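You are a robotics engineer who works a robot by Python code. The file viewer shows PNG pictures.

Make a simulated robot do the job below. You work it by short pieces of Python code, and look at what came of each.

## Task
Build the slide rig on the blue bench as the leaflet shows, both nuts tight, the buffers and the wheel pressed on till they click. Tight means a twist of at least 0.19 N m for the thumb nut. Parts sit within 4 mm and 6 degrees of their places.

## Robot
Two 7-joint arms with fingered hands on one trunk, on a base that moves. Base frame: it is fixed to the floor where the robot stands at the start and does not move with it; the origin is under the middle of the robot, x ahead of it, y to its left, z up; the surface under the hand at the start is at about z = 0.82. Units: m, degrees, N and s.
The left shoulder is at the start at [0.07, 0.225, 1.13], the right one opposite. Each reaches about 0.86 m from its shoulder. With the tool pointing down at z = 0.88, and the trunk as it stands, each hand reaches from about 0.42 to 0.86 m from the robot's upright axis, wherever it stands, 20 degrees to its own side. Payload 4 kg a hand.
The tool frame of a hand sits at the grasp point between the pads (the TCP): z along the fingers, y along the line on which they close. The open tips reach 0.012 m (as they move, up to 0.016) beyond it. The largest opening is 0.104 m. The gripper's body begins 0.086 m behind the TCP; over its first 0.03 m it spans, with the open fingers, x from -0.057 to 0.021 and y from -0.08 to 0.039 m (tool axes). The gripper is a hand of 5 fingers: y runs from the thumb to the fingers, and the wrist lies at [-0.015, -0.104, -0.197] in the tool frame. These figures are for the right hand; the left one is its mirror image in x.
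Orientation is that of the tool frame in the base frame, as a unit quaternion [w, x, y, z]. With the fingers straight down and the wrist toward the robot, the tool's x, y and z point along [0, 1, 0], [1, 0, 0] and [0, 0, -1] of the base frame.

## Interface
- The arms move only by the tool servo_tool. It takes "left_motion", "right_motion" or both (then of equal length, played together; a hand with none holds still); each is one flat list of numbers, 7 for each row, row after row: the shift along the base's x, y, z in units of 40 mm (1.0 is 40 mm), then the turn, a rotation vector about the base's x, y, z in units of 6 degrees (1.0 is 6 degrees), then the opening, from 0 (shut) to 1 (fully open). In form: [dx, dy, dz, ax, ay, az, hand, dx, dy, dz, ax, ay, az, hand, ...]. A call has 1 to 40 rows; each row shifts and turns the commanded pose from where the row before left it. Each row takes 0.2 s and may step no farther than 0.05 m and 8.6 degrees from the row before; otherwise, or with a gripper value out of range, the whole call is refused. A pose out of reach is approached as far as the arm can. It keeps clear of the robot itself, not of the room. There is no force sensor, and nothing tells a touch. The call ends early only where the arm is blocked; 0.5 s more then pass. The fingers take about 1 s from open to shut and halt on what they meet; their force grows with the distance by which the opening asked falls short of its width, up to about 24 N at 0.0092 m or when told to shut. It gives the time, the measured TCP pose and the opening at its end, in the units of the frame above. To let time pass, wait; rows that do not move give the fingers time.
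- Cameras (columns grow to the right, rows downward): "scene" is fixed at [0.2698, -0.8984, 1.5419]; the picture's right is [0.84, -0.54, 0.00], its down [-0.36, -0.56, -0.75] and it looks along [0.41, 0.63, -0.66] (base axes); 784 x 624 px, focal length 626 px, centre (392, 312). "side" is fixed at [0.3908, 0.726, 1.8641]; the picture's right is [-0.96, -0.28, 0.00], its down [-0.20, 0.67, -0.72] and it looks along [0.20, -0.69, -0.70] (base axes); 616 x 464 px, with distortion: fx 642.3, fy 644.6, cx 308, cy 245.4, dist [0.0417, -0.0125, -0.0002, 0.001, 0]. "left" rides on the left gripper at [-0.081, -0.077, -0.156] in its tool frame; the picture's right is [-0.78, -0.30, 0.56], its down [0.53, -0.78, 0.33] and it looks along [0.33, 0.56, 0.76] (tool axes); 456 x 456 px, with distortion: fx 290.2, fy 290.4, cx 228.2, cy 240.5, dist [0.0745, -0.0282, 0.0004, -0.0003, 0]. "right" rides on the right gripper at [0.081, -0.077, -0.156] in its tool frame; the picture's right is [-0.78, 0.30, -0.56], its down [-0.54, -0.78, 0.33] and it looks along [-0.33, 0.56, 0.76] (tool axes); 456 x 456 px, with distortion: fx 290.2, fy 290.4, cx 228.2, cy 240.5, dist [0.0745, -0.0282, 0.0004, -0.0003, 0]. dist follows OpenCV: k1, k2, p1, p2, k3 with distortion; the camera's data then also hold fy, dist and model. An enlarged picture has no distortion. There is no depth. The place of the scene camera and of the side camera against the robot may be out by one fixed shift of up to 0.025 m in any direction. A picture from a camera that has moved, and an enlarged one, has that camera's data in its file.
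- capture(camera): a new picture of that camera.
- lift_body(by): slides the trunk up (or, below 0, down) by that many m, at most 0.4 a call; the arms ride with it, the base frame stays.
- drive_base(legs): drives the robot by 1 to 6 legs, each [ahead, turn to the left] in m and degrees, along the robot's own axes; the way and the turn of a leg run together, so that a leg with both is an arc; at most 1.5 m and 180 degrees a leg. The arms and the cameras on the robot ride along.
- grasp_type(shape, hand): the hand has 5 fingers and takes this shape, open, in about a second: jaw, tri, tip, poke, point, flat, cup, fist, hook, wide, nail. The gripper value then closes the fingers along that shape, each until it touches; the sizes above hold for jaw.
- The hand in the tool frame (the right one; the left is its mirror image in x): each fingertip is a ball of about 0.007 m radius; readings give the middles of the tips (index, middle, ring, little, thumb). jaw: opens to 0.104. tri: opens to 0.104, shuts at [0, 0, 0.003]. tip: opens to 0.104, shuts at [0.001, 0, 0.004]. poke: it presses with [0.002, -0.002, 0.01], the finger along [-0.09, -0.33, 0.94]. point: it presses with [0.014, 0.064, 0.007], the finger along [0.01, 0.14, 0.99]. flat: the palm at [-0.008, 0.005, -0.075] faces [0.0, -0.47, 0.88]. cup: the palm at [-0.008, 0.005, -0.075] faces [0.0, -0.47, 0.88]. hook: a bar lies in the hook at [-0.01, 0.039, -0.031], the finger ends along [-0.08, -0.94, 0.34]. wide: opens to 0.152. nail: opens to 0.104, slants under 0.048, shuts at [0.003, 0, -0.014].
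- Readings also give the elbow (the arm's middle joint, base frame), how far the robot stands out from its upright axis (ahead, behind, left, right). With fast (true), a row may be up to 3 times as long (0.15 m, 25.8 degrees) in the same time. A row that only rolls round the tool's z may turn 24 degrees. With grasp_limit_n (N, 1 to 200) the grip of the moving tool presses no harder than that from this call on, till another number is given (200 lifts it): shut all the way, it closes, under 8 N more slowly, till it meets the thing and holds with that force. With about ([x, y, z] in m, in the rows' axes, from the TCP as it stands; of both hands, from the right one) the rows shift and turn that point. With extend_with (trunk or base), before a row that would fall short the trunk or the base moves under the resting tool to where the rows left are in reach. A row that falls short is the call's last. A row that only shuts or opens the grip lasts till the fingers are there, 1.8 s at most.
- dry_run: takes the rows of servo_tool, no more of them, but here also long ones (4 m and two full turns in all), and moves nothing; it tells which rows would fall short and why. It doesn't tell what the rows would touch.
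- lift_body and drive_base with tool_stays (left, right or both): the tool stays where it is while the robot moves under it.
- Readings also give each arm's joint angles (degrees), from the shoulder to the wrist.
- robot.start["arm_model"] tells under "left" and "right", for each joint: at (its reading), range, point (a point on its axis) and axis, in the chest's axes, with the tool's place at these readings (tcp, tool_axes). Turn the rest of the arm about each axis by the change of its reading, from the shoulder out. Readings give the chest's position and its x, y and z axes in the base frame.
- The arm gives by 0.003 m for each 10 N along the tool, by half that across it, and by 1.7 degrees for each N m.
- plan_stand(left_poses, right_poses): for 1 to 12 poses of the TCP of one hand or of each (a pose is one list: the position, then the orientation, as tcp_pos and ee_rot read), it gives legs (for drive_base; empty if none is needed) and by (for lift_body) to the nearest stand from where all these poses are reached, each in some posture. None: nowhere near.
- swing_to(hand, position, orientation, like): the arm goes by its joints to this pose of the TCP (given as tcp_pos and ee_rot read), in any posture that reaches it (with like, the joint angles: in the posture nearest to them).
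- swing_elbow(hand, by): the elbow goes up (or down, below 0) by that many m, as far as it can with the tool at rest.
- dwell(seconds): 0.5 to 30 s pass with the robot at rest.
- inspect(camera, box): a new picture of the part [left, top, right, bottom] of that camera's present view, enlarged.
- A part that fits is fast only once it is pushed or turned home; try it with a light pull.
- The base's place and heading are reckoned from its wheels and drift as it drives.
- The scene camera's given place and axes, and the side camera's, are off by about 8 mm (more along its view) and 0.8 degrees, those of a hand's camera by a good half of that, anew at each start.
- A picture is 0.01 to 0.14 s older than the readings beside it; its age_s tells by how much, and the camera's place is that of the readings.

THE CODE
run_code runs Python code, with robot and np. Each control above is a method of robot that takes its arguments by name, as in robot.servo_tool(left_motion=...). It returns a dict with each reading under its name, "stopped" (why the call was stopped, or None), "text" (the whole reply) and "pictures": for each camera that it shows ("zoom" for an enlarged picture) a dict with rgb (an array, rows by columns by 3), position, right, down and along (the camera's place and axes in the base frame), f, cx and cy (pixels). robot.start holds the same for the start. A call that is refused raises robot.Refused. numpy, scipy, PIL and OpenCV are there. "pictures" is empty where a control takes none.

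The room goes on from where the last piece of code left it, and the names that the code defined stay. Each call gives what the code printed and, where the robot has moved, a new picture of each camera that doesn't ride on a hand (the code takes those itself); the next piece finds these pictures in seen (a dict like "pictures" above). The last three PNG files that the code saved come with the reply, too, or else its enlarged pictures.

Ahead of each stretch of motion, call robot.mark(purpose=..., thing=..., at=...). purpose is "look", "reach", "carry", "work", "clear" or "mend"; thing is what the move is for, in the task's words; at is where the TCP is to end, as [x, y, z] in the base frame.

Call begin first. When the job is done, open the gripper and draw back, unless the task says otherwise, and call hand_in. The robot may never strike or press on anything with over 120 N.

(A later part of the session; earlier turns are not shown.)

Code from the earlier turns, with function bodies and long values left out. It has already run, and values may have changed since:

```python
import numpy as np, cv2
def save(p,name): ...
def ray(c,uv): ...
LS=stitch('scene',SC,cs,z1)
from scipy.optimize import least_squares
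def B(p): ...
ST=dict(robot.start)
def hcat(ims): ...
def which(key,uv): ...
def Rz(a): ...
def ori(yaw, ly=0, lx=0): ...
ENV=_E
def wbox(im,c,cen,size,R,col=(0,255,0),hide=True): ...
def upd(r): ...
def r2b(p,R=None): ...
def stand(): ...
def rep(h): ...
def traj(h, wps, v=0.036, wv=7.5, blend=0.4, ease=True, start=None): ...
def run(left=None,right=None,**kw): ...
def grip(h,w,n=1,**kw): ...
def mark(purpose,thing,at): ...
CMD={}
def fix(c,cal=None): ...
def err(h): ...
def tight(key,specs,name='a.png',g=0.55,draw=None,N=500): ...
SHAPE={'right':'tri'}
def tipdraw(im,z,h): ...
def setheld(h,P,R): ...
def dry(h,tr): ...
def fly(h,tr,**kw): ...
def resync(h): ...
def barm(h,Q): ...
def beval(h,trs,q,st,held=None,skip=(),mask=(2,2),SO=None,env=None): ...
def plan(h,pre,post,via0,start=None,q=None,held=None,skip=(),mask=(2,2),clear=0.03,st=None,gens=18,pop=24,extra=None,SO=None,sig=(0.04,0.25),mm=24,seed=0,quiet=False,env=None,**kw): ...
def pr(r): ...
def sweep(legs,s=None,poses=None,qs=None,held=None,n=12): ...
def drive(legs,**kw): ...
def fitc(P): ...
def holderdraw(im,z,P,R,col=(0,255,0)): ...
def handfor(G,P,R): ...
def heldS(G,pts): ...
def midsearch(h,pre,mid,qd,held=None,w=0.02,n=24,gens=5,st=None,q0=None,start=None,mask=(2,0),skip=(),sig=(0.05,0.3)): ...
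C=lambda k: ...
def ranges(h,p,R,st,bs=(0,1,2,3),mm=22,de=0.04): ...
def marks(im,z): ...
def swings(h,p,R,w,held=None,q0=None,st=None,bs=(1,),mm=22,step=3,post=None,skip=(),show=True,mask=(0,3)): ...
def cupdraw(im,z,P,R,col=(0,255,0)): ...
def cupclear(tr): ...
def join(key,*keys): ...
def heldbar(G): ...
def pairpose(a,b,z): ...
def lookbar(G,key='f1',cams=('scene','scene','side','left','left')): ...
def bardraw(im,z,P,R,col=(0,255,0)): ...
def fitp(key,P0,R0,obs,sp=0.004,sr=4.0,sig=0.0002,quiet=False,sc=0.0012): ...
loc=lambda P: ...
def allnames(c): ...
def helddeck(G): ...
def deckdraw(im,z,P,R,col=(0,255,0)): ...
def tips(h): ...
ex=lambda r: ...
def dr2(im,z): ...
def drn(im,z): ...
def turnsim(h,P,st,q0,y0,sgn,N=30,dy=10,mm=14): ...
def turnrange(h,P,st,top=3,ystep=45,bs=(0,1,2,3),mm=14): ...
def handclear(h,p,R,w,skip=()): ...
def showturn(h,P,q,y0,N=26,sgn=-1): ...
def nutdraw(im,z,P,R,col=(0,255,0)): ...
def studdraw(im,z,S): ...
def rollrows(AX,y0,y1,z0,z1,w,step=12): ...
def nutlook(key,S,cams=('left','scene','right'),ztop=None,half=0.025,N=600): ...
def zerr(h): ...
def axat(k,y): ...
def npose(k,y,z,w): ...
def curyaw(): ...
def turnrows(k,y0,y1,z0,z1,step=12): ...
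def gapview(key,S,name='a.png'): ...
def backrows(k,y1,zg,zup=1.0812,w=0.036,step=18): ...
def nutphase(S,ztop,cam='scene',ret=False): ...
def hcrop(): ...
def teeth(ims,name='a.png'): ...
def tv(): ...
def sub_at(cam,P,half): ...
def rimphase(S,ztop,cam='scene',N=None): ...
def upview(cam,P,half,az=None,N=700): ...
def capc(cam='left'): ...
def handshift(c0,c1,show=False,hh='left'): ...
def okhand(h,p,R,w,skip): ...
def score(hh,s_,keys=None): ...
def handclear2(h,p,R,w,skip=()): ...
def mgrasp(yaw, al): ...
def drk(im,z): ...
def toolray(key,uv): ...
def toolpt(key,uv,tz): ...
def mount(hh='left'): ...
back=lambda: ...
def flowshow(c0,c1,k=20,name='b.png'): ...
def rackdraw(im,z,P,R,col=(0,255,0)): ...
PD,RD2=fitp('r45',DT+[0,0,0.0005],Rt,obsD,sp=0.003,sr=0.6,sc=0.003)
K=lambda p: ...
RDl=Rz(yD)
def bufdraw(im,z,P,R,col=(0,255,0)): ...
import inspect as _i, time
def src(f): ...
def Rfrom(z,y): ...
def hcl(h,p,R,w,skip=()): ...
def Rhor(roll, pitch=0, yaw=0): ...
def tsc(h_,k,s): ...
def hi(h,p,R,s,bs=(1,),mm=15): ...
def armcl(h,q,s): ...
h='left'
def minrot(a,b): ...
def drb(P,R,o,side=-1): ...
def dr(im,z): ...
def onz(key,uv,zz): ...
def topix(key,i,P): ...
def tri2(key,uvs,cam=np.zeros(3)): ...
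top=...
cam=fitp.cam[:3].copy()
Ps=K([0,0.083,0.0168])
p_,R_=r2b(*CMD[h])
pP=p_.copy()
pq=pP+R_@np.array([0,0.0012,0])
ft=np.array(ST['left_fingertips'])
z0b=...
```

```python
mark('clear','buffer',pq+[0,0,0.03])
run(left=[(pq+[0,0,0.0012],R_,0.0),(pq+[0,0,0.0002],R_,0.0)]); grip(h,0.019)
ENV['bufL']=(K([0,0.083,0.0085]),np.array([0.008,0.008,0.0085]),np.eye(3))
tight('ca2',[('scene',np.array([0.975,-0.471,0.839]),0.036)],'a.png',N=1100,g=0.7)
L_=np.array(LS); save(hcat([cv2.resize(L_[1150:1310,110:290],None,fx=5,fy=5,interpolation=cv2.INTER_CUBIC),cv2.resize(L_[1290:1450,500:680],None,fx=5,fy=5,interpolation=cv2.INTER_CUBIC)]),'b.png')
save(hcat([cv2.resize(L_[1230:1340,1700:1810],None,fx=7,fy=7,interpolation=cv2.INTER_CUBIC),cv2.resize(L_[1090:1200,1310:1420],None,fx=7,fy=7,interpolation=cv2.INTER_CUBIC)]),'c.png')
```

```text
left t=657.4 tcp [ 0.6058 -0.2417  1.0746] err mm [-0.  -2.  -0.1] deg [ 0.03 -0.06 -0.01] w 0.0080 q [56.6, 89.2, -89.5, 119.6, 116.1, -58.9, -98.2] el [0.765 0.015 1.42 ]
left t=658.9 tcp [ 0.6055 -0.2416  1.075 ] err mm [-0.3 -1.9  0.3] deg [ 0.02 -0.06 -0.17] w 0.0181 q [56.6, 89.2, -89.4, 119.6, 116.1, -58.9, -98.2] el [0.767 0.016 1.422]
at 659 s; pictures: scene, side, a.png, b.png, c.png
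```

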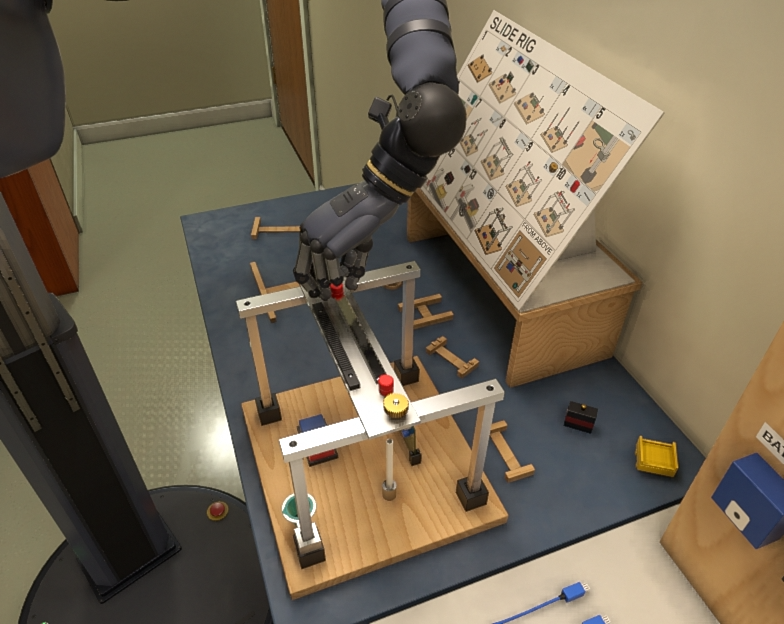

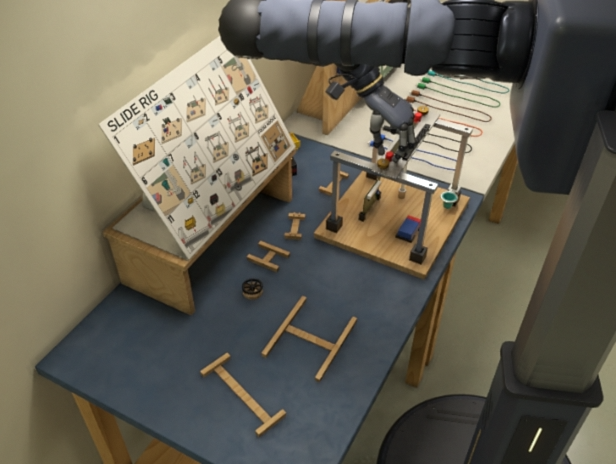

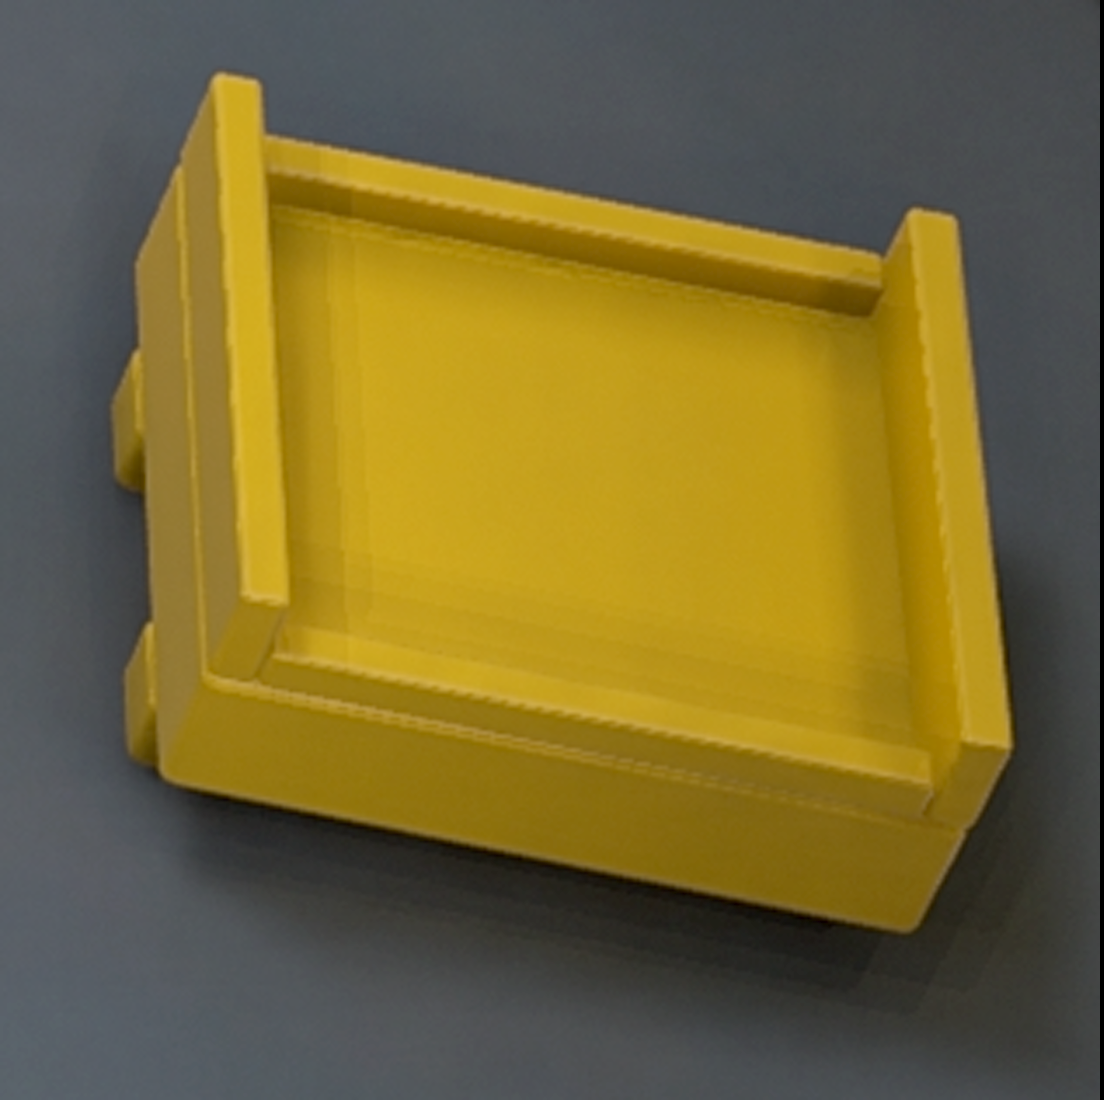

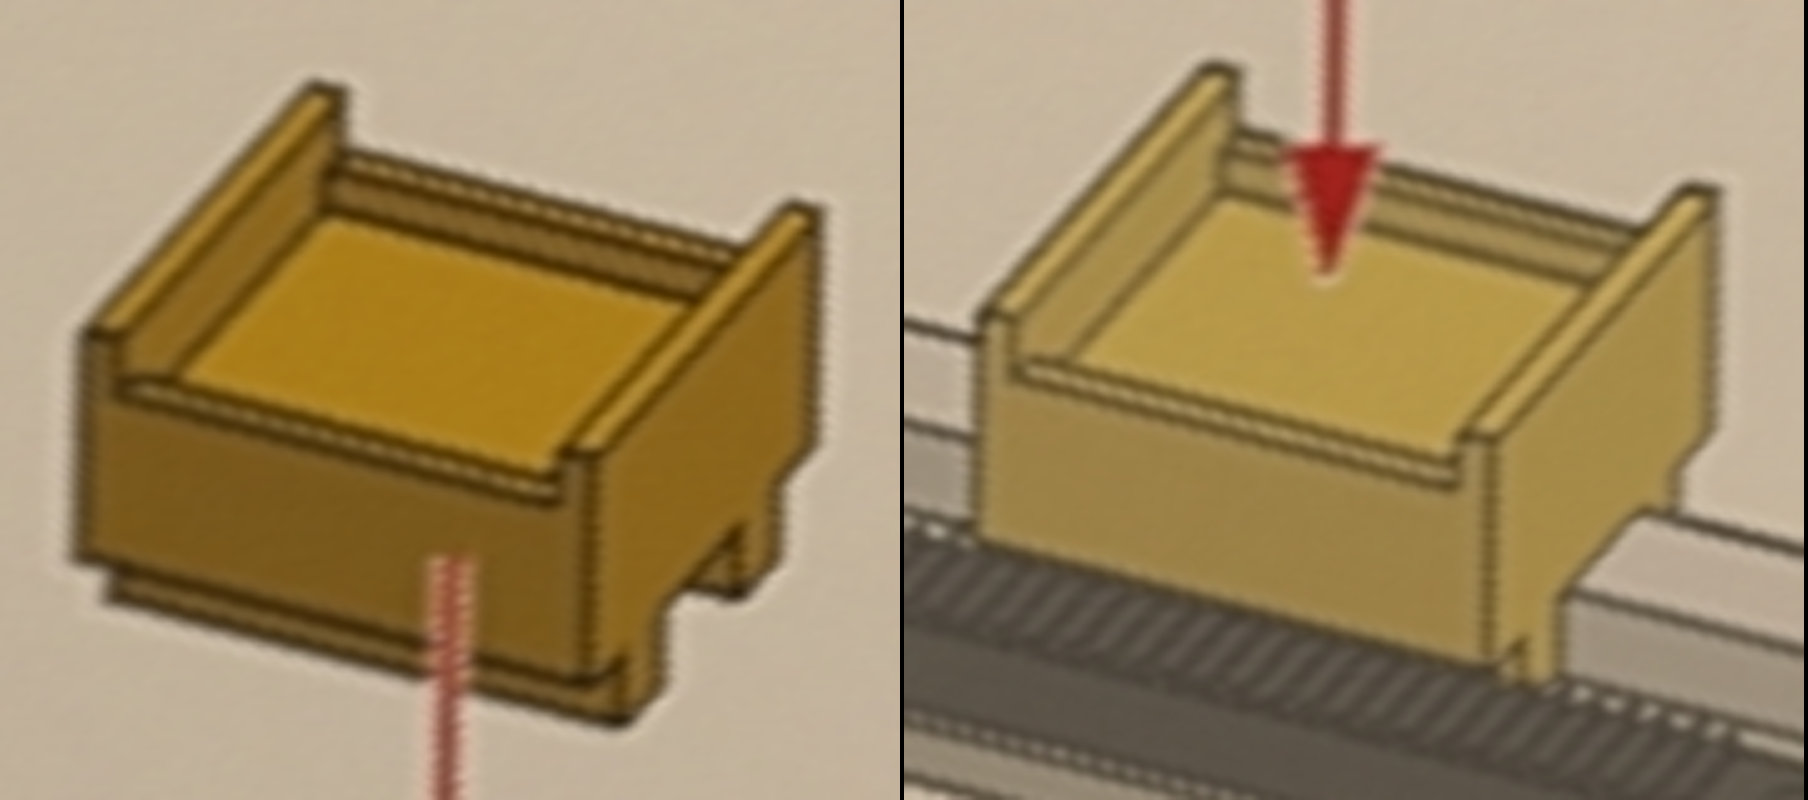

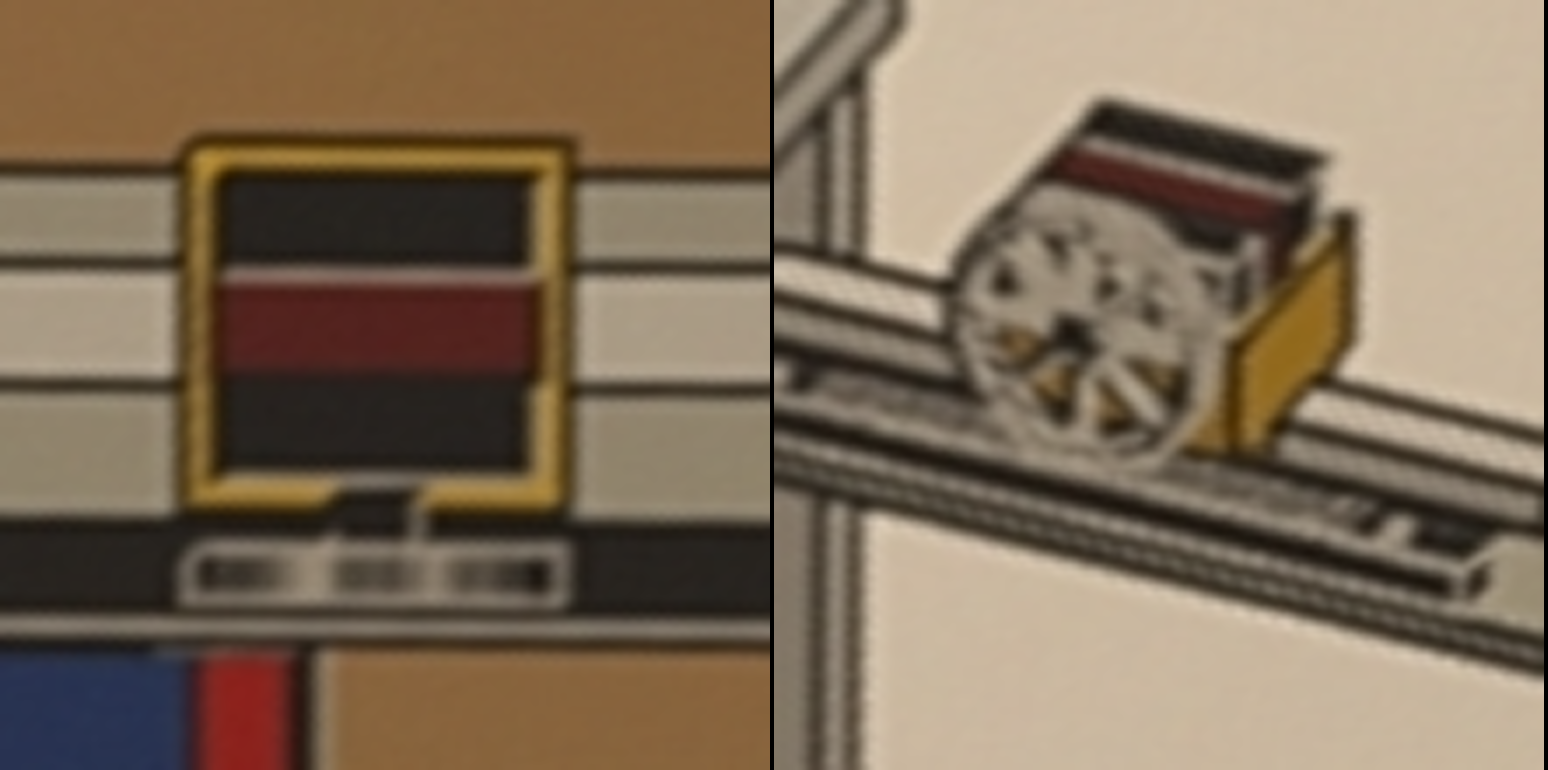

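```python
def resid_pts(key,pairs,P,R,cam=np.zeros(3)):
    r=[]
    for X,uv in pairs:
        z,u=which(key,uv); cf=fix(z); c=B(cf['position']); d=B(cf['position']+ray(cf,u))-c; d/=np.linalg.norm(d)
        if z['cam'] in('left','right'): c=c+cam
        r+=list(np.cross(P+R@np.array(X)-c,d))
    return np.array(r)
# frame: x along the groove (toward picture right), y across (far +)
def cpairs(D):
    a,b,t,h1,h2,h3,h4,g1,g2,f1,f2,t2=D
    return [((-a,b,h4),(217,72)),((-a+t,b,h4),(263,78)),((-a,-b,h4),(243,599)),((-a+t,-b,h4),(289,604)),((-a,-b,h2),(206,681)),((-a,-b,h1),(160,781)),((-a,b,h1),(135,260)),((-a,b,h2),(180,162)),
     ((a-t,b,h4),(909,206)),((a,b,h4),(959,214)),((a-t,-b,h4),(963,743)),((a,-b,h4),(1013,750)),((a,-b,h2),(968,831)),((a,-b,h1),(913,936)),
     ((a-t,-b,h3),(933,787)),((-a+t,-b,h3),(275,658)),((a-t,b,h3),(883,255)),((a-t,b-t2,h3),(884,289)),((a-t,b-t2,h2),(872,319)),
     ((-a,g2,0),(112,404)),((-a,g1,0),(116,484)),((-a,-f1,0),(125,675)),((-a,-f2,0),(130,759))]
def f(x):
    return np.r_[resid_pts('ca2',cpairs(x[3:]),np.r_[x[:2],0.823],Rz(np.degrees(x[2])))/0.0002]
x0=np.r_[0.975,-0.471,np.radians(-35),0.0235,0.022,0.003,0.007,0.02,0.024,0.030,0.007,0.014,0.007,0.014,0.003]
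s_=least_squares(f,x0,x_scale=0.001); CD=s_.x[3:]; PC=np.r_[s_.x[:2],0.823]; yawC=np.degrees(s_.x[2])
print(PC.round(4),yawC,dict(zip('a b t h1 h2 h3 h4 g1 g2 f1 f2 t2'.split(),(CD*1000).round(1))),np.sqrt((s_.fun**2).mean())*0.2)
# motor: x along width (picture right in scene), y thickness (far +), z up
def mpairs(D):
    a,b,L,sl=D
    return [((-a,b,L),(1017,165)),((a,b,L),(1465,290)),((-a,-b,L),(984,316)),((a,-b,L),(1437,446)),((-a,-b,0),(908,566)),((a,-b,0),(1352,696)),((0,0,L+sl),(1241,241)),
            ((a,b,L),(313,147)),((a,-b,L),(527,262)),((-a,b,L),(167,572)),((-a,-b,L),(366,718)),((a,-b,0),(671,245)),((-a,-b,0),(536,643)),((a,b,0),(480,148)),((0,0,L+sl),(290,431))]
def f(x):
    return np.r_[resid_pts('mo',mpairs(x[3:7]),np.r_[x[:2],0.823],Rz(np.degrees(x[2])),x[7:10])/0.0002,x[7:10]/0.003]
s_=least_squares(f,np.r_[0.919,-0.375,np.radians(-42),0.0195,0.0095,0.036,0.007,0,0,0],x_scale=0.001); MD=s_.x[3:7]; PM=np.r_[s_.x[:2],0.823]; yawM=np.degrees(s_.x[2])
print(PM.round(4),yawM,(MD*1000).round(1),(s_.x[7:]*1000).round(1),np.sqrt((s_.fun**2).mean())*0.2)
```

```text
[ 0.9776 -0.468   0.823 ] -35.192891965822064 {'a': np.float64(23.4), 'b': np.float64(21.4), 't': np.float64(3.0), 'h1': np.float64(6.8), 'h2': np.float64(18.1), 'h3': np.float64(21.8), 'h4': np.float64(27.2), 'g1': np.float64(7.7), 'g2': np.float64(14.4), 'f1': np.float64(8.0), 'f2': np.float64(14.7), 't2': np.float64(2.5)} 0.10030662059797116
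[ 0.9184 -0.3742  0.823 ] -42.54107167747534 [19.7  9.5 35.1  8.5] [-0.2  0.5  1.1] 0.12097585893785637
at 659 s; pictures: none, as the robot has not moved
```

```python
ENV['carr']=(PC+[0,0,0.0136],np.array([0.0234,0.0214,0.0136]),Rz(yawC)); ENV['motor']=(PM+[0,0,0.0218],np.array([0.0197,0.0095,0.0218]),Rz(yawM))
st=stand(); pcg=PC+[0,0,0.0215]; cT=K([0,0,0.0012])+[0,0,0.0215]
for a in [(0,0),(-10,0),(-15,0),(-20,0),(-15,5)]:
    print('ca',a,handclear2(h,pcg,ori(yawC,*a),0.062,('carr',)),handclear2(h,cT,ori(90,*a),0.062,('deck','rail')))
    for cz in (1.33,1.37): print('    ',cz,hi(h,pcg,ori(yawC,*a),st[:3]+(cz,)),'|| place',hi(h,cT,ori(90,*a),st[:3]+(cz,),mm=8))
SHAPE_bak=dict(SHAPE); SHAPE['left']='tip'
pmg=PM+Rz(yawM)@[0,-0.004,0.0175+0.002]; mT=K([0,0,0.0193+0.0135])
for a in [(-10,0),(-15,0),(-20,0),(-25,0),(-30,0),(-35,0)]:
    print('mo',a,handclear2(h,pmg,ori(yawM,*a),0.054,('motor','carr')),[hi(h,pmg,ori(yawM,*a),st[:3]+(cz,)) for cz in (1.33,1.37)])
for ly in (-15,0,15,30,45,60,75):
    print('mT',ly,ori(90,ly)[:,2].round(2),handclear2(h,mT,ori(90,ly),0.05,()),[ranges(h,mT,ori(90,ly),st[:3]+(cz,),bs=(0,1),mm=12) for cz in (1.37,1.435)])
SHAPE.clear(); SHAPE.update(SHAPE_bak); print(SHAPE)
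```

```text
ca (0, 0) 19:wall 11:rackR
     1.33 b1 psi 59..140 best 135 m23 de43 [68, 45, -124, 35, 93, -18, 45] || place b1 psi 100..119 best 115 m17 de163 [114, 49, -130, 114, 118, -95, -146]
     1.37 none || place b1 psi 100..119 best 110 m19 de163 [102, 51, -122, 112, 111, -96, -144]
ca (-10, 0) 27:wall 11:rackR
     1.33 b1 psi 59..140 best 105 m31 de64 [58, 44, -89, 34, 55, -34, 49] || place b1 psi 100..119 best 110 m17 de162 [110, 55, -125, 111, 120, -98, -155]
     1.37 none || place b1 psi 95..119 best 110 m16 de162 [103, 54, -123, 109, 116, -95, -155]
ca (-15, 0) 30:wall 12:rackR
     1.33 b1 psi 50..140 best 90 m30 de62 [54, 41, -72, 32, 40, -40, 46] || place b1 psi 100..115 best 105 m14 de162 [103, 58, -117, 109, 120, -101, -158]
     1.37 none || place b1 psi 95..115 best 100 m13 de162 [89, 59, -106, 107, 113, -102, -157]
ca (-20, 0) 33:wall 12:rackR
     1.33 b1 psi 29..140 best 80 m27 de56 [52, 37, -62, 29, 28, -44, 43] || place b1 psi 100..105 best 100 m10 de161 [96, 61, -107, 107, 120, -104, -161]
     1.37 none || place b1 psi 95..100 best 100 m9 de161 [88, 60, -105, 105, 116, -102, -162]
ca (-15, 5) 34:wall 15:rackR
     1.33 b1 psi 75..135 best 119 m37 de74 [64, 44, -108, 40, 46, -33, 69] || place b1 psi 105..115 best 110 m11 de152 [106, 54, -123, 106, 124, -102, -160]
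     1.37 b1 psi 5..145 best 5 m19 de50 [43, 22, 16, 21, -26, -30, 22] || place b1 psi 100..115 best 105 m12 de152 [94, 55, -113, 104, 117, -102, -159]
mo (-10, 0) 18:leaflet ['', '']
mo (-15, 0) 29:shelf ['b1 psi 90..130 best 115 m49 de39 [57, 65, -98, 75, 29, -42, 76]', 'b1 psi 90..135 best 100 m64 de39 [34, 58, -68, 67, 23, -42, 65]']
mo (-20, 0) 24:PFR ['b1 psi 95..130 best 125 m28 de52 [70, 61, -118, 74, 30, -44, 83]', 'b1 psi 95..135 best 119 m42 de53 [56, 57, -104, 67, 26, -42, 81]']
mo (-25, 0) 16:PFR ['b1 psi 100..130 best 125 m27 de58 [70, 58, -119, 74, 30, -49, 82]', 'b1 psi 95..135 best 125 m33 de59 [61, 54, -114, 66, 27, -46, 83]']
mo (-30, 0) 10:PFR ['b1 psi 105..130 best 115 m43 de45 [59, 58, -103, 73, 25, -56, 74]', 'b1 psi 100..135 best 115 m47 de45 [53, 53, -100, 64, 23, -53, 75]']
mo (-35, 0) 4:PFR ['b1 psi 105..130 best 110 m51 de33 [55, 56, -96, 71, 22, -62, 70]', 'b1 psi 105..135 best 105 m56 de33 [46, 51, -86, 63, 17, -59, 68]']
mT -15 [-0.26  0.   -0.97] 15:rail ['b0 psi 100..115 best 110 m19 [104, 56, -124, 108, -61, 95, 20] | b1 psi 100..105 best 105 m13 [98, 58, -115, 108, 117, -99, -159]', 'b0 psi 95..119 best 110 m24 [92, 54, -120, 104, -67, 91, 18] | b1 psi 95..100 best 95 m12 [72, 58, -94, 104, 104, -102, -158]']
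mT 0 [ 0.  0. -1.] 16:rail ['b0 psi 105..115 best 110 m18 [104, 51, -122, 113, -68, 97, 36] | b1 psi 105..115 best 110 m18 [104, 51, -122, 113, 112, -97, -144]', 'b0 psi 100..119 best 110 m22 [93, 50, -121, 109, -75, 92, 35] | b1 psi 100..119 best 110 m22 [93, 50, -121, 109, 105, -92, -145]']
mT 15 [ 0.26 -0.   -0.97] 16:rail ['b0 psi 110..119 best 115 m18 [106, 43, -127, 116, -72, 97, 51] | b1 psi 110..119 best 115 m18 [106, 43, -127, 116, 108, -97, -129]', 'b0 psi 105..119 best 115 m19 [96, 41, -127, 111, -79, 92, 51] | b1 psi 105..119 best 115 m19 [96, 41, -127, 111, 101, -92, -129]']
mT 30 [ 0.5  -0.   -0.87] 17:rail ['b0 psi 115..119 best 119 m16 [105, 33, -131, 116, -74, 98, 65] | b1 psi 115..119 best 119 m16 [105, 33, -131, 116, 106, -98, -115]', 'b0 psi 110..119 best 115 m16 [92, 34, -127, 111, -83, 98, 66] | b1 psi 110..119 best 115 m16 [92, 34, -127, 111, 97, -98, -114]']
mT 45 [ 0.71 -0.   -0.71] 17:rail ['b0 psi 125..125 best 125 m12 [103, 23, -135, 114, -75, 101, 78] | b1 psi 125..125 best 125 m12 [103, 23, -135, 114, 105, -101, -102]', 'b0 psi 119..119 best 119 m13 [91, 24, -133, 108, -83, 102, 79] | b1 psi 119..119 best 119 m13 [91, 24, -133, 108, 97, -102, -101]']
mT 60 [ 0.87 -0.   -0.5 ] 14:rackR ['', '']
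mT 75 [ 0.97 -0.   -0.26] 3:rackR ['', '']
{}
at 659 s; pictures: none, as the robot has not moved
```

```python
t0=time.time(); p_,R_=r2b(*CMD[h]); Rc=ori(yawC,-6); dzc=0.104; sL=st[:3]+(st[3]-dzc,)
pa=pcg+[-0.004,0.0,0.05+dzc]
tr,qe=plan(h,[(p_+[0,0,0.022],R_,0.019,0.015)],[(pa,Rc,0.064)],[((0.66,-0.29,1.15),ori(-160)),((0.80,-0.39,1.16),ori(-100)),((0.92,-0.45,1.08),ori(-55,-6))],skip=(),gens=22,mm=22,sig=(0.03,0.3),mask=(4,0))
trC=tr
for dz in (0.05,0.104): 
    print(armcl(h,qe,st[:3]+(st[3]-dz,))[0],handclear2(h,pa-[0,0,dz],Rc,0.064,('carr',)))
r2=beval(h,[traj(h,[(pcg,Rc,0.062)],start=(pa-[0,0,dzc],Rc,0.064))],qe,sL,None,('carr',),(0,0))[0]; pr(r2)
Gc=(np.array([0,0,0.0215]),Rz(-yawC)@Rc); HC=heldS(Gc,[(x,y,z,0.009) for x in (-0.016,0.016) for y in (-0.014,0.014) for z in (0.008,0.019)])
tr2,qe2=plan(h,[(pcg+[0,0,0.03],Rc,0.0)],[(cT+[0,0,0.045],ori(90,-6),0.0),(cT+[0,0,0.012],ori(90,-6),0.0)],[((0.94,-0.45,1.0),ori(-15,-6)),((0.83,-0.40,1.14),ori(30,-6)),((0.68,-0.35,1.16),ori(75,-6))],start=(pcg,Rc,0.045),q=r2['Q'][-1],st=sL,held=HC,skip=('carr',),gens=18,mm=17,sig=(0.03,0.3),mask=(3,3))
print(time.time()-t0)
```

```text
left plan cost 70 {'m': 33, 'mend': 52, 'hand': 29, 'arm': 80, 'body': 80, 'other': 1000, 'travel': 372, 'jump': 9, 'n': 24, 'e': 0} qend [ 59.  53. -83.  49.  52. -40.  51.]
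(83, 'leaflet', 12, [0.841, -0.333, 1.189, 0.038]) 28:wall
(60, 'leaflet', 12, [0.841, -0.333, 1.135, 0.038]) 28:wall
{'m': 38, 'mend': 38, 'hand': 11, 'arm': 53, 'body': 80, 'other': 1000, 'travel': 44, 'jump': 7, 'n': 4, 'e': 0} [ 56.  45. -82.  35.  56. -32.  45.]
left plan cost 630 {'m': -48, 'mend': -48, 'hand': 31, 'arm': 53, 'body': 80, 'other': 1000, 'travel': 511, 'jump': 16, 'n': 25, 'e': 0} qend [  72.   58.  -75.  113.  109. -120.  220.]
9.686599016189575
at 659 s; pictures: none, as the robot has not moved
```

```python
tr2,qe2=plan(h,[(pcg+[0,0,0.03],Rc,0.0),(pcg+[-0.005,0,0.07],ori(yawC-5,-6),0.0)],[(cT+[0,0,0.04],ori(90,-6),0.0),(cT+[0,0,0.012],ori(90,-6),0.0)],[((0.92,-0.45,1.04),ori(-70,-6)),((0.82,-0.42,1.15),ori(-140,-6)),((0.70,-0.37,1.16),ori(150,-6))],start=(pcg,Rc,0.045),q=r2['Q'][-1],st=sL,held=HC,skip=('carr',),gens=22,mm=17,sig=(0.03,0.3),mask=(3,3),wv=8.3)
ok=plan.last['m']>12 and plan.last['hand']>0.022
if ok:
    mark('reach','carriage',pcg)
    fly(h,trC,mask=(4,0)); qn=np.radians(ST['left_joint angles']); print(armcl(h,qn,sL)[0],handclear2(h,r2b(*CMD[h])[0]-[0,0,dzc],Rc,0.064,('carr',)))
    upd(robot.lift_body(by=-dzc)); resync('left'); resync('right'); st=stand(); rep(h)
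    def cardraw(im,z,P,R,col=(0,255,0)):
        a,b,t,h1,h2,h3,h4,g1,g2=CD[:9]
        for s in (-1,1):
            wbox(im,z,P+R@[s*(a-t/2),0,(h2+h4)/2],[t,2*b,h4-h2],R,col); wbox(im,z,P+R@[0,s*0.01115,h1/2],[2*a,0.0067,h1],R,(0,255,255))
        wbox(im,z,P+R@[0,0,(h1+h2)/2],[2*a,2*b,h2-h1],R,col)
    tight('k',[('left',PC+[0,0,0.02],0.05),('scene',PC+[0,0,0.045],0.06)],'a.png',draw=lambda im,z:(cardraw(im,z,PC,Rz(yawC)),tipdraw(im,z,h)),N=900)
    tight('dk2',[('scene',K([0,-0.085,0.005]),0.035),('scene',K([0,0.085,0.005]),0.035)],'b.png',draw=lambda im,z:deckdraw(im,z,PD,RD2),N=700)
```

```text
left plan cost 133 {'m': 16, 'mend': 18, 'hand': 33, 'arm': 53, 'body': 80, 'other': 1000, 'travel': 917, 'jump': 14, 'n': 43, 'e': 0} qend [ 114.   53. -128.  113.  121.  -97. -152.]
left t=664.1 tcp [ 0.9733 -0.4683  0.9983] err mm [-0.2 -0.3 -0.2] deg [-0.06  0.36  0.04] w 0.0633 q [59.9, 53.3, -83.6, 49.1, 52.8, -39.4, 50.7] el [ 0.747 -0.168  1.33 ]
left reading-cmd [-0.3 -0.2 -0.4] [-0.05  0.36  0.04]
(60, 'leaflet', 12, [0.842, -0.333, 1.135, 0.038]) 28:wall
left t=665.9 tcp [ 0.973  -0.4692  0.8967] err mm [-0.1 -0.2  0.4] deg [0. 0. 0.] w 0.0633 q [60.2, 53.4, -84.0, 49.4, 52.8, -39.4, 50.8] el [ 0.749 -0.167  1.229]
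at 666 s; pictures: scene, side, a.png, b.png
```

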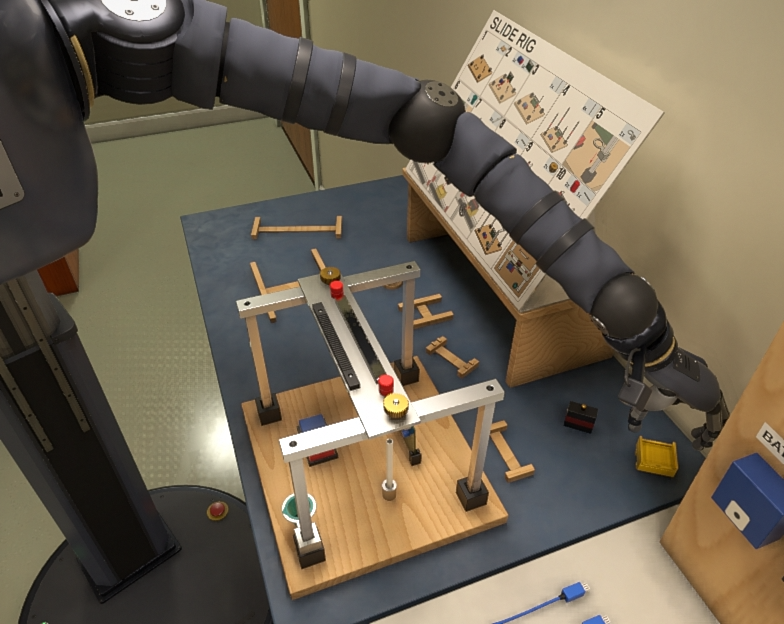

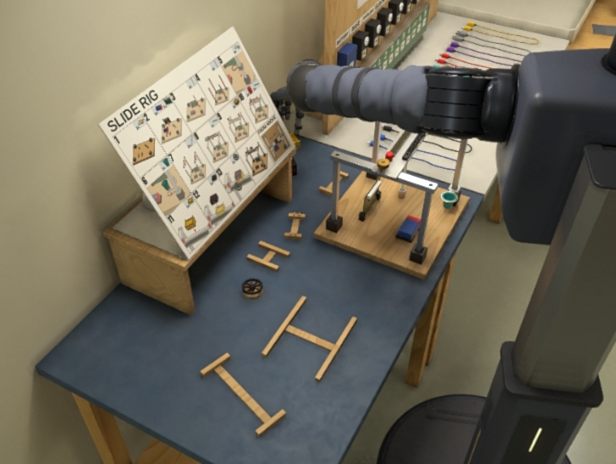

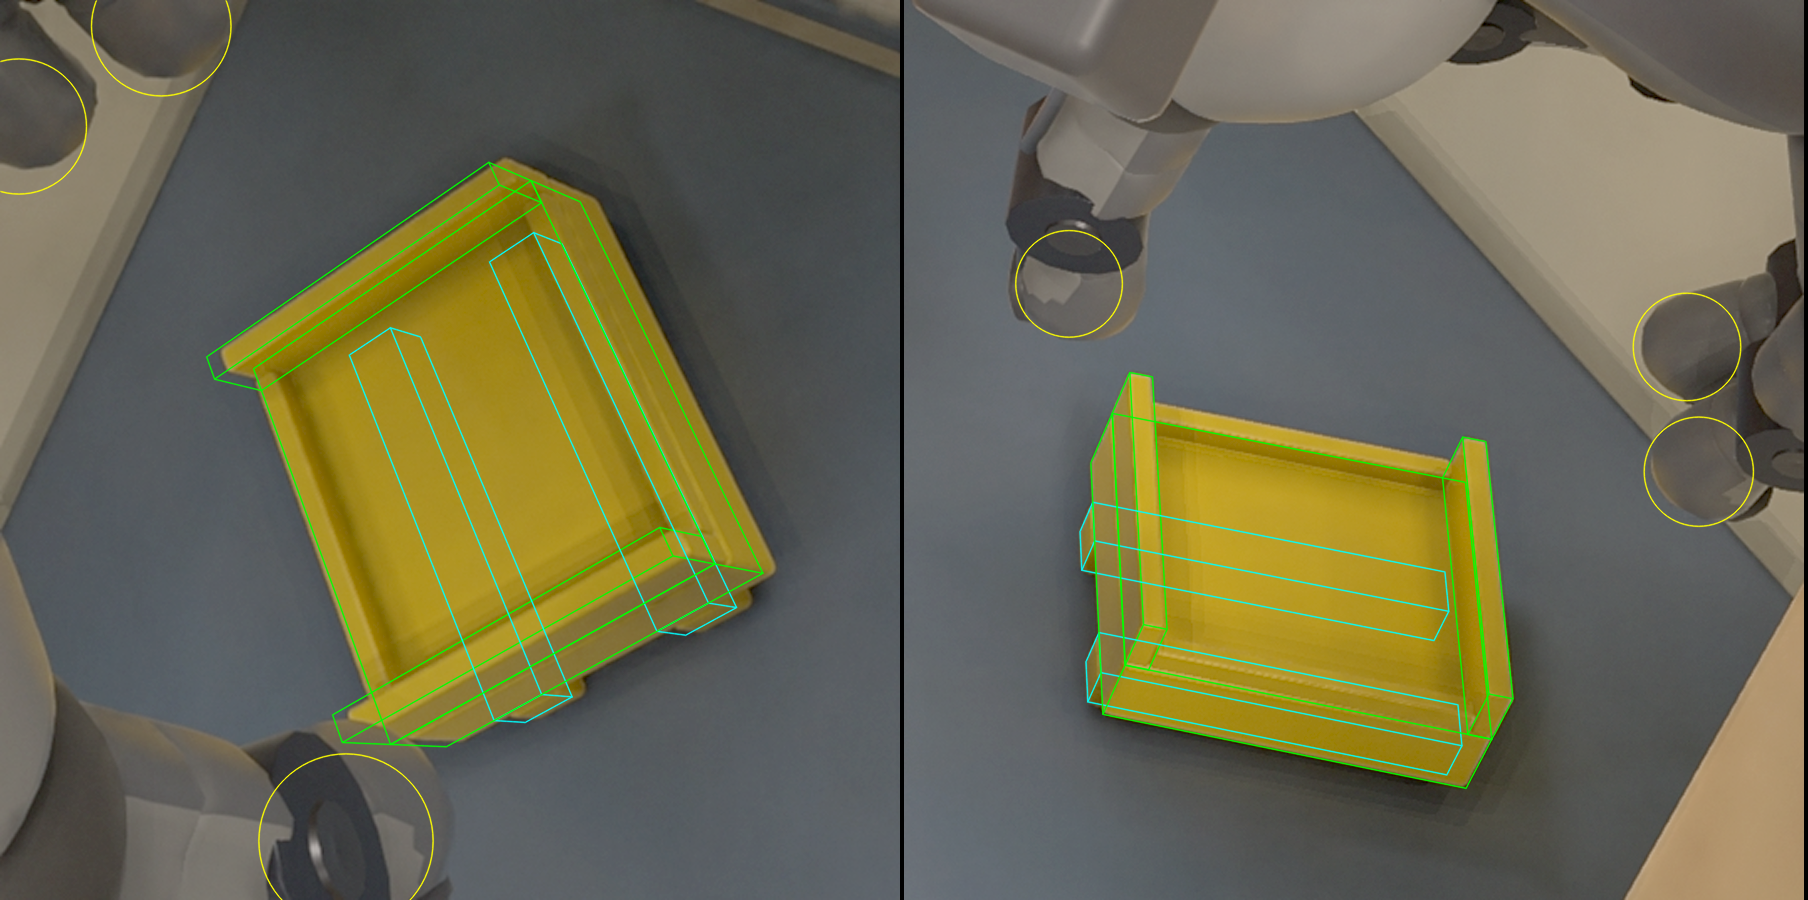

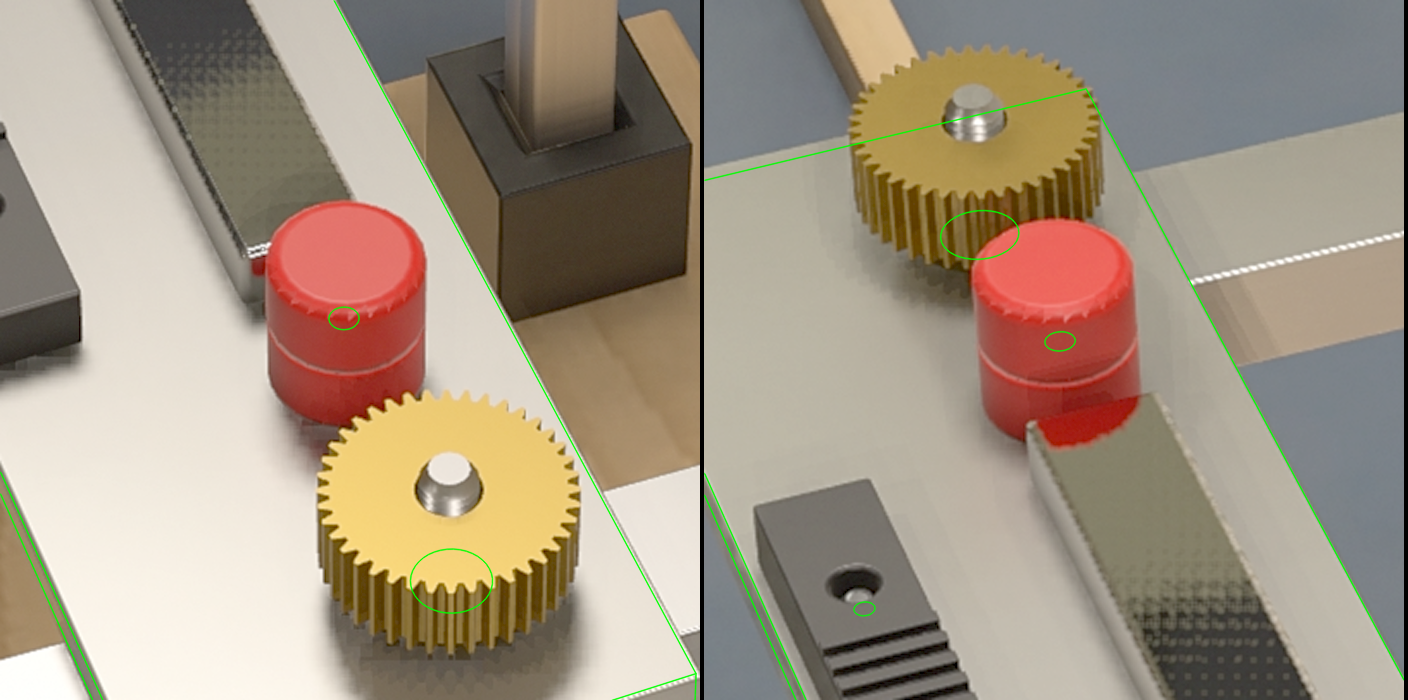

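```python
pg=PC+[0,0,0.0205]+Rz(yawC)@[-0.0005,-0.0012,0]
tr=traj(h,[(pg+[0,0,0.028],Rc,0.062),(pg,Rc,0.058,0.014)]); run(left=tr); grip(h,0.0,grasp_limit_n=10); print(ST['left_fingertips'])
tight('k',[('left',PC+[0,0,0.018],0.045),('scene',PC+[0,0,0.018],0.045)],'a.png',draw=lambda im,z:(cardraw(im,z,PC,Rz(yawC)),tipdraw(im,z,h)),N=900)
```

```text
left t=667.5 tcp [ 0.9759 -0.4686  0.8407] err mm [-0.6  0.1 -2.8] deg [-0.24 -0.18 -0.09] w 0.0584 q [55.5, 45.1, -82.6, 34.4, 55.4, -31.4, 46.0] el [ 0.725 -0.197  1.19 ]
left t=669.0 tcp [ 0.9759 -0.4686  0.8407] err mm [-0.6  0.1 -2.8] deg [-0.18 -0.27 -0.09] w 0.0413 q [55.5, 45.1, -82.6, 34.5, 55.3, -31.4, 46.1] el [ 0.725 -0.197  1.19 ]
[[-0.0095, 0.0275, 0.0049], [0.0079, 0.0265, 0.0041], [0.025, -0.0067, -0.0608], [0.036, -0.0088, -0.0647], [-0.0003, -0.0311, 0.003]]
at 669 s; pictures: scene, side, a.png
```

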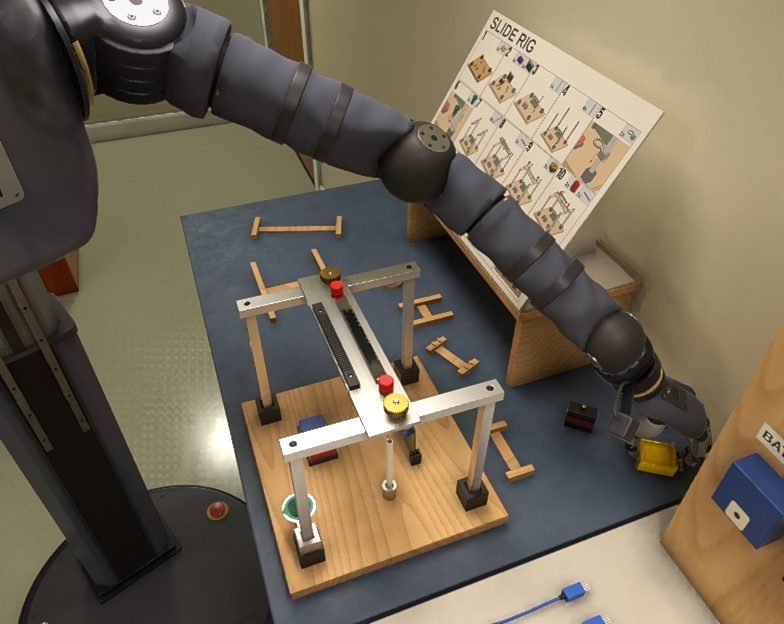

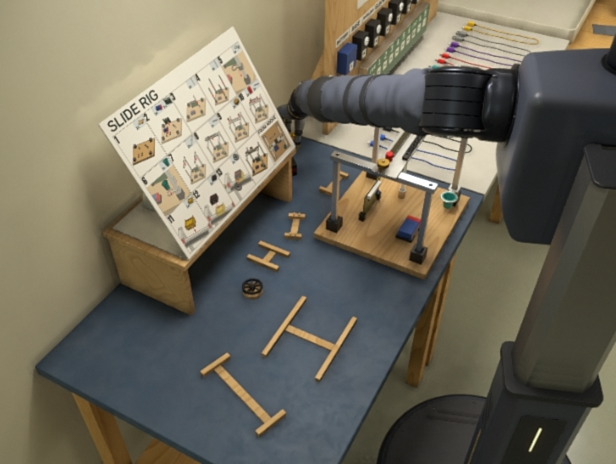

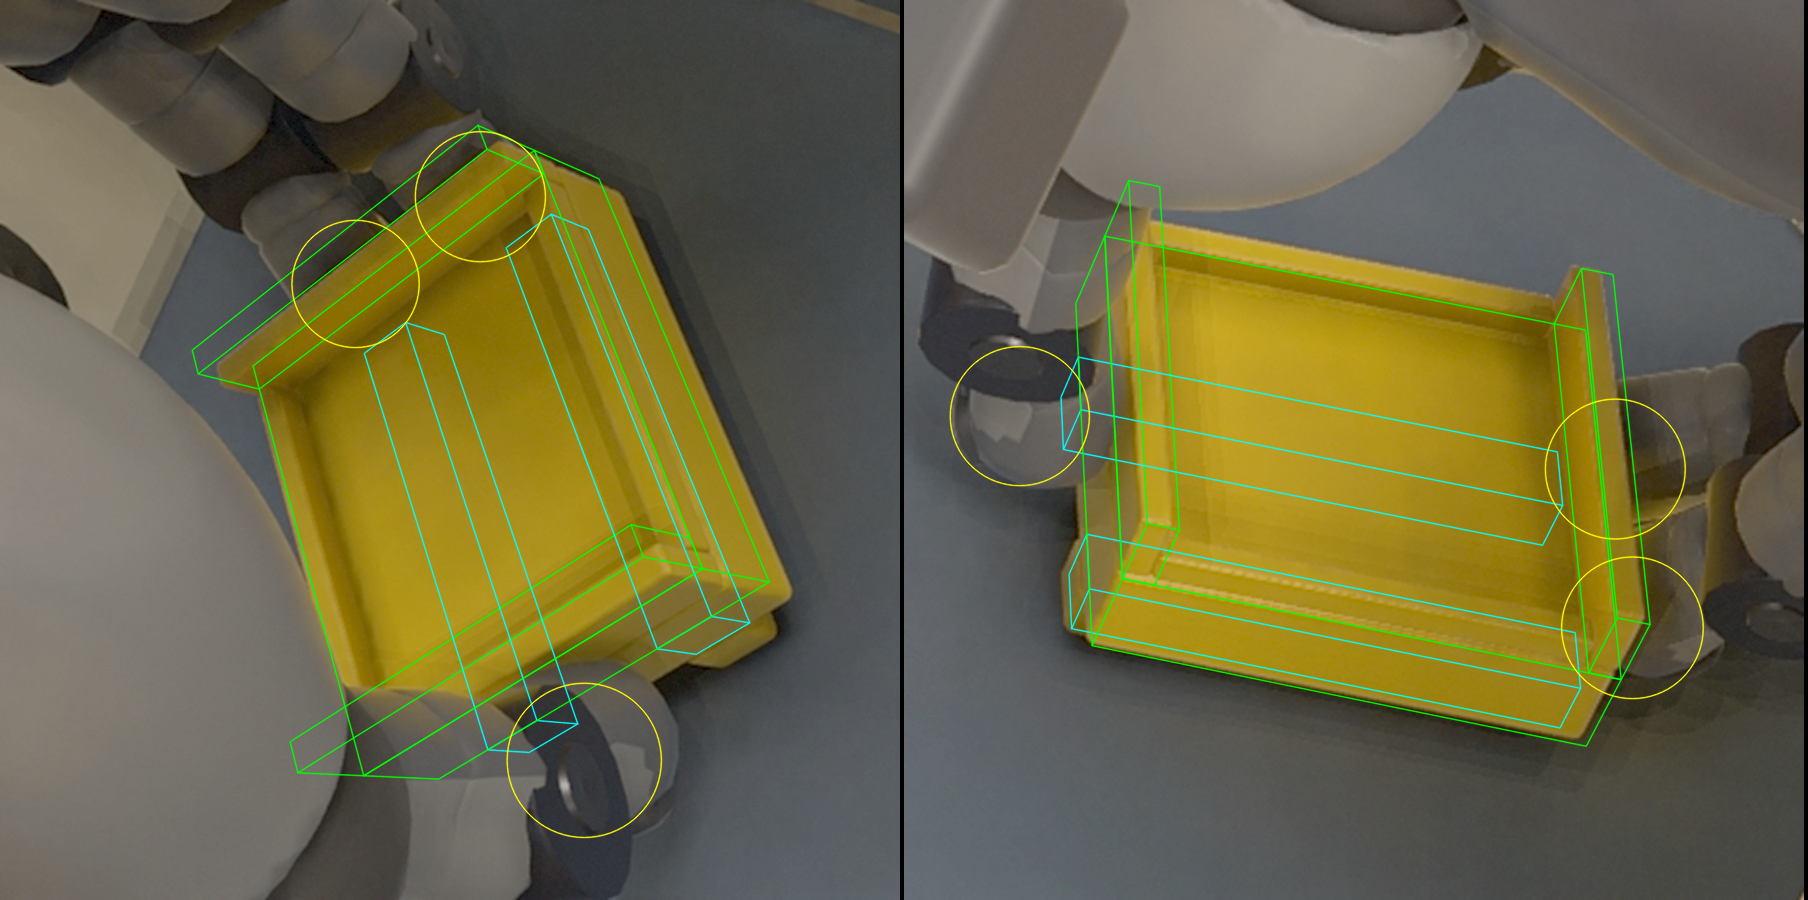

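```python
err(h); resync(h); p_,R_=r2b(*CMD[h]); print(p_)
G=setheld(h,PC+Rz(yawC)@[-0.0018,0,-0.0005],Rz(yawC)); HC=heldS(G,[(x,y,z,0.009) for x in (-0.016,0.016) for y in (-0.014,0.014) for z in (0.008,0.019)])
RcT=RDl@Rz(90); PcT=K([0,0,0.0012]); offD=np.array([0.0,-0.003,0.002]); pt_,Rt=handfor(G,PcT-offD,RcT)
mark('carry','carriage',pt_)
best_=None
for sd_ in (0,1):
    tr,qe=plan(h,[(p_+[0,0,0.03],R_,0.0,0.018),(p_+[-0.005,0,0.07],Rz(-5)@R_,0.0)],[(pt_+[0,0,0.045],Rt,0.0),(pt_+[0,0,0.013],Rt,0.0,0.016)],[((0.92,-0.45,1.04),ori(-70,-6)),((0.82,-0.42,1.15),ori(-140,-6)),((0.70,-0.37,1.16),ori(150,-6))],held=HC,skip=('carr',),gens=24,mm=17,sig=(0.03,0.3),mask=(3,3),wv=8.3,seed=sd_)
    if best_ is None or plan.cost<best_[0]: best_=(plan.cost,tr,plan.last)
_,tr,r=best_
for (p,R,w),q in list(zip(tr,r['Q']))[::4]: print('  ',p.round(3),np.degrees(q).round(),(R[:,2]).round(2))
print(len(tr))
try: dry(h,tr); print('dry ok')
except Exception as e: print(e)
```

```text
left reading-cmd (bench axes) [[-0.6, 0.1, -2.8], [-0.3, 0.2, -3.8], [0.8, -0.2, -1.0]] mean [-0.   0.  -2.5]
[ 0.9764 -0.4687  0.841 ]
left plan cost 140 {'m': 16, 'mend': 17, 'hand': 31, 'arm': 53, 'body': 80, 'other': 1000, 'travel': 921, 'jump': 15, 'n': 48, 'e': 0} qend [ 115.   52. -130.  113.  121.  -96. -152.]
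left plan cost 132 {'m': 16, 'mend': 18, 'hand': 31, 'arm': 53, 'body': 80, 'other': 1000, 'travel': 847, 'jump': 12, 'n': 44, 'e': 0} qend [ 114.   53. -129.  113.  121.  -96. -152.]
   [ 0.976 -0.469  0.843] [ 56.  45. -83.  35.  55. -32.  47.] [ 0.07  0.08 -0.99]
   [ 0.955 -0.463  0.941] [ 65.  58. -84.  60.  53. -50.  44.] [ 0.07  0.2  -0.98]
   [ 0.888 -0.443  1.061] [ 81.  53. -88.  68.  55. -91.  31.] [ 0.11  0.63 -0.77]
   [ 0.866 -0.465  1.105] [ 86.  48. -98.  79.  41. -97.  19.] [ 0.55  0.68 -0.49]
   [ 0.849 -0.492  1.142] [  91.   47. -108.   92.   27.  -97.    4.] [ 0.88  0.45 -0.14]
   [ 0.832 -0.519  1.179] [  97.   51. -120.  104.   11.  -89.  -13.] [0.98 0.03 0.2 ]
   [ 0.803 -0.485  1.181] [ 109.   65. -127.  122.   18.  -74.  -41.] [ 0.91 -0.4   0.11]
   [ 0.77  -0.431  1.171] [ 124.   79. -129.  130.   50.  -68.  -87.] [ 0.72 -0.65 -0.22]
   [ 0.737 -0.378  1.161] [ 131.   83. -127.  129.   80.  -83. -123.] [ 0.46 -0.67 -0.58]
   [ 0.671 -0.348  1.142] [ 128.   69. -127.  121.  106.  -93. -139.] [ 0.14 -0.41 -0.9 ]
   [ 0.608 -0.323  1.117] [ 118.   54. -128.  114.  123.  -99. -151.] [-0.1  -0.01 -1.  ]
44
dry ok
at 669 s; pictures: scene, side
```

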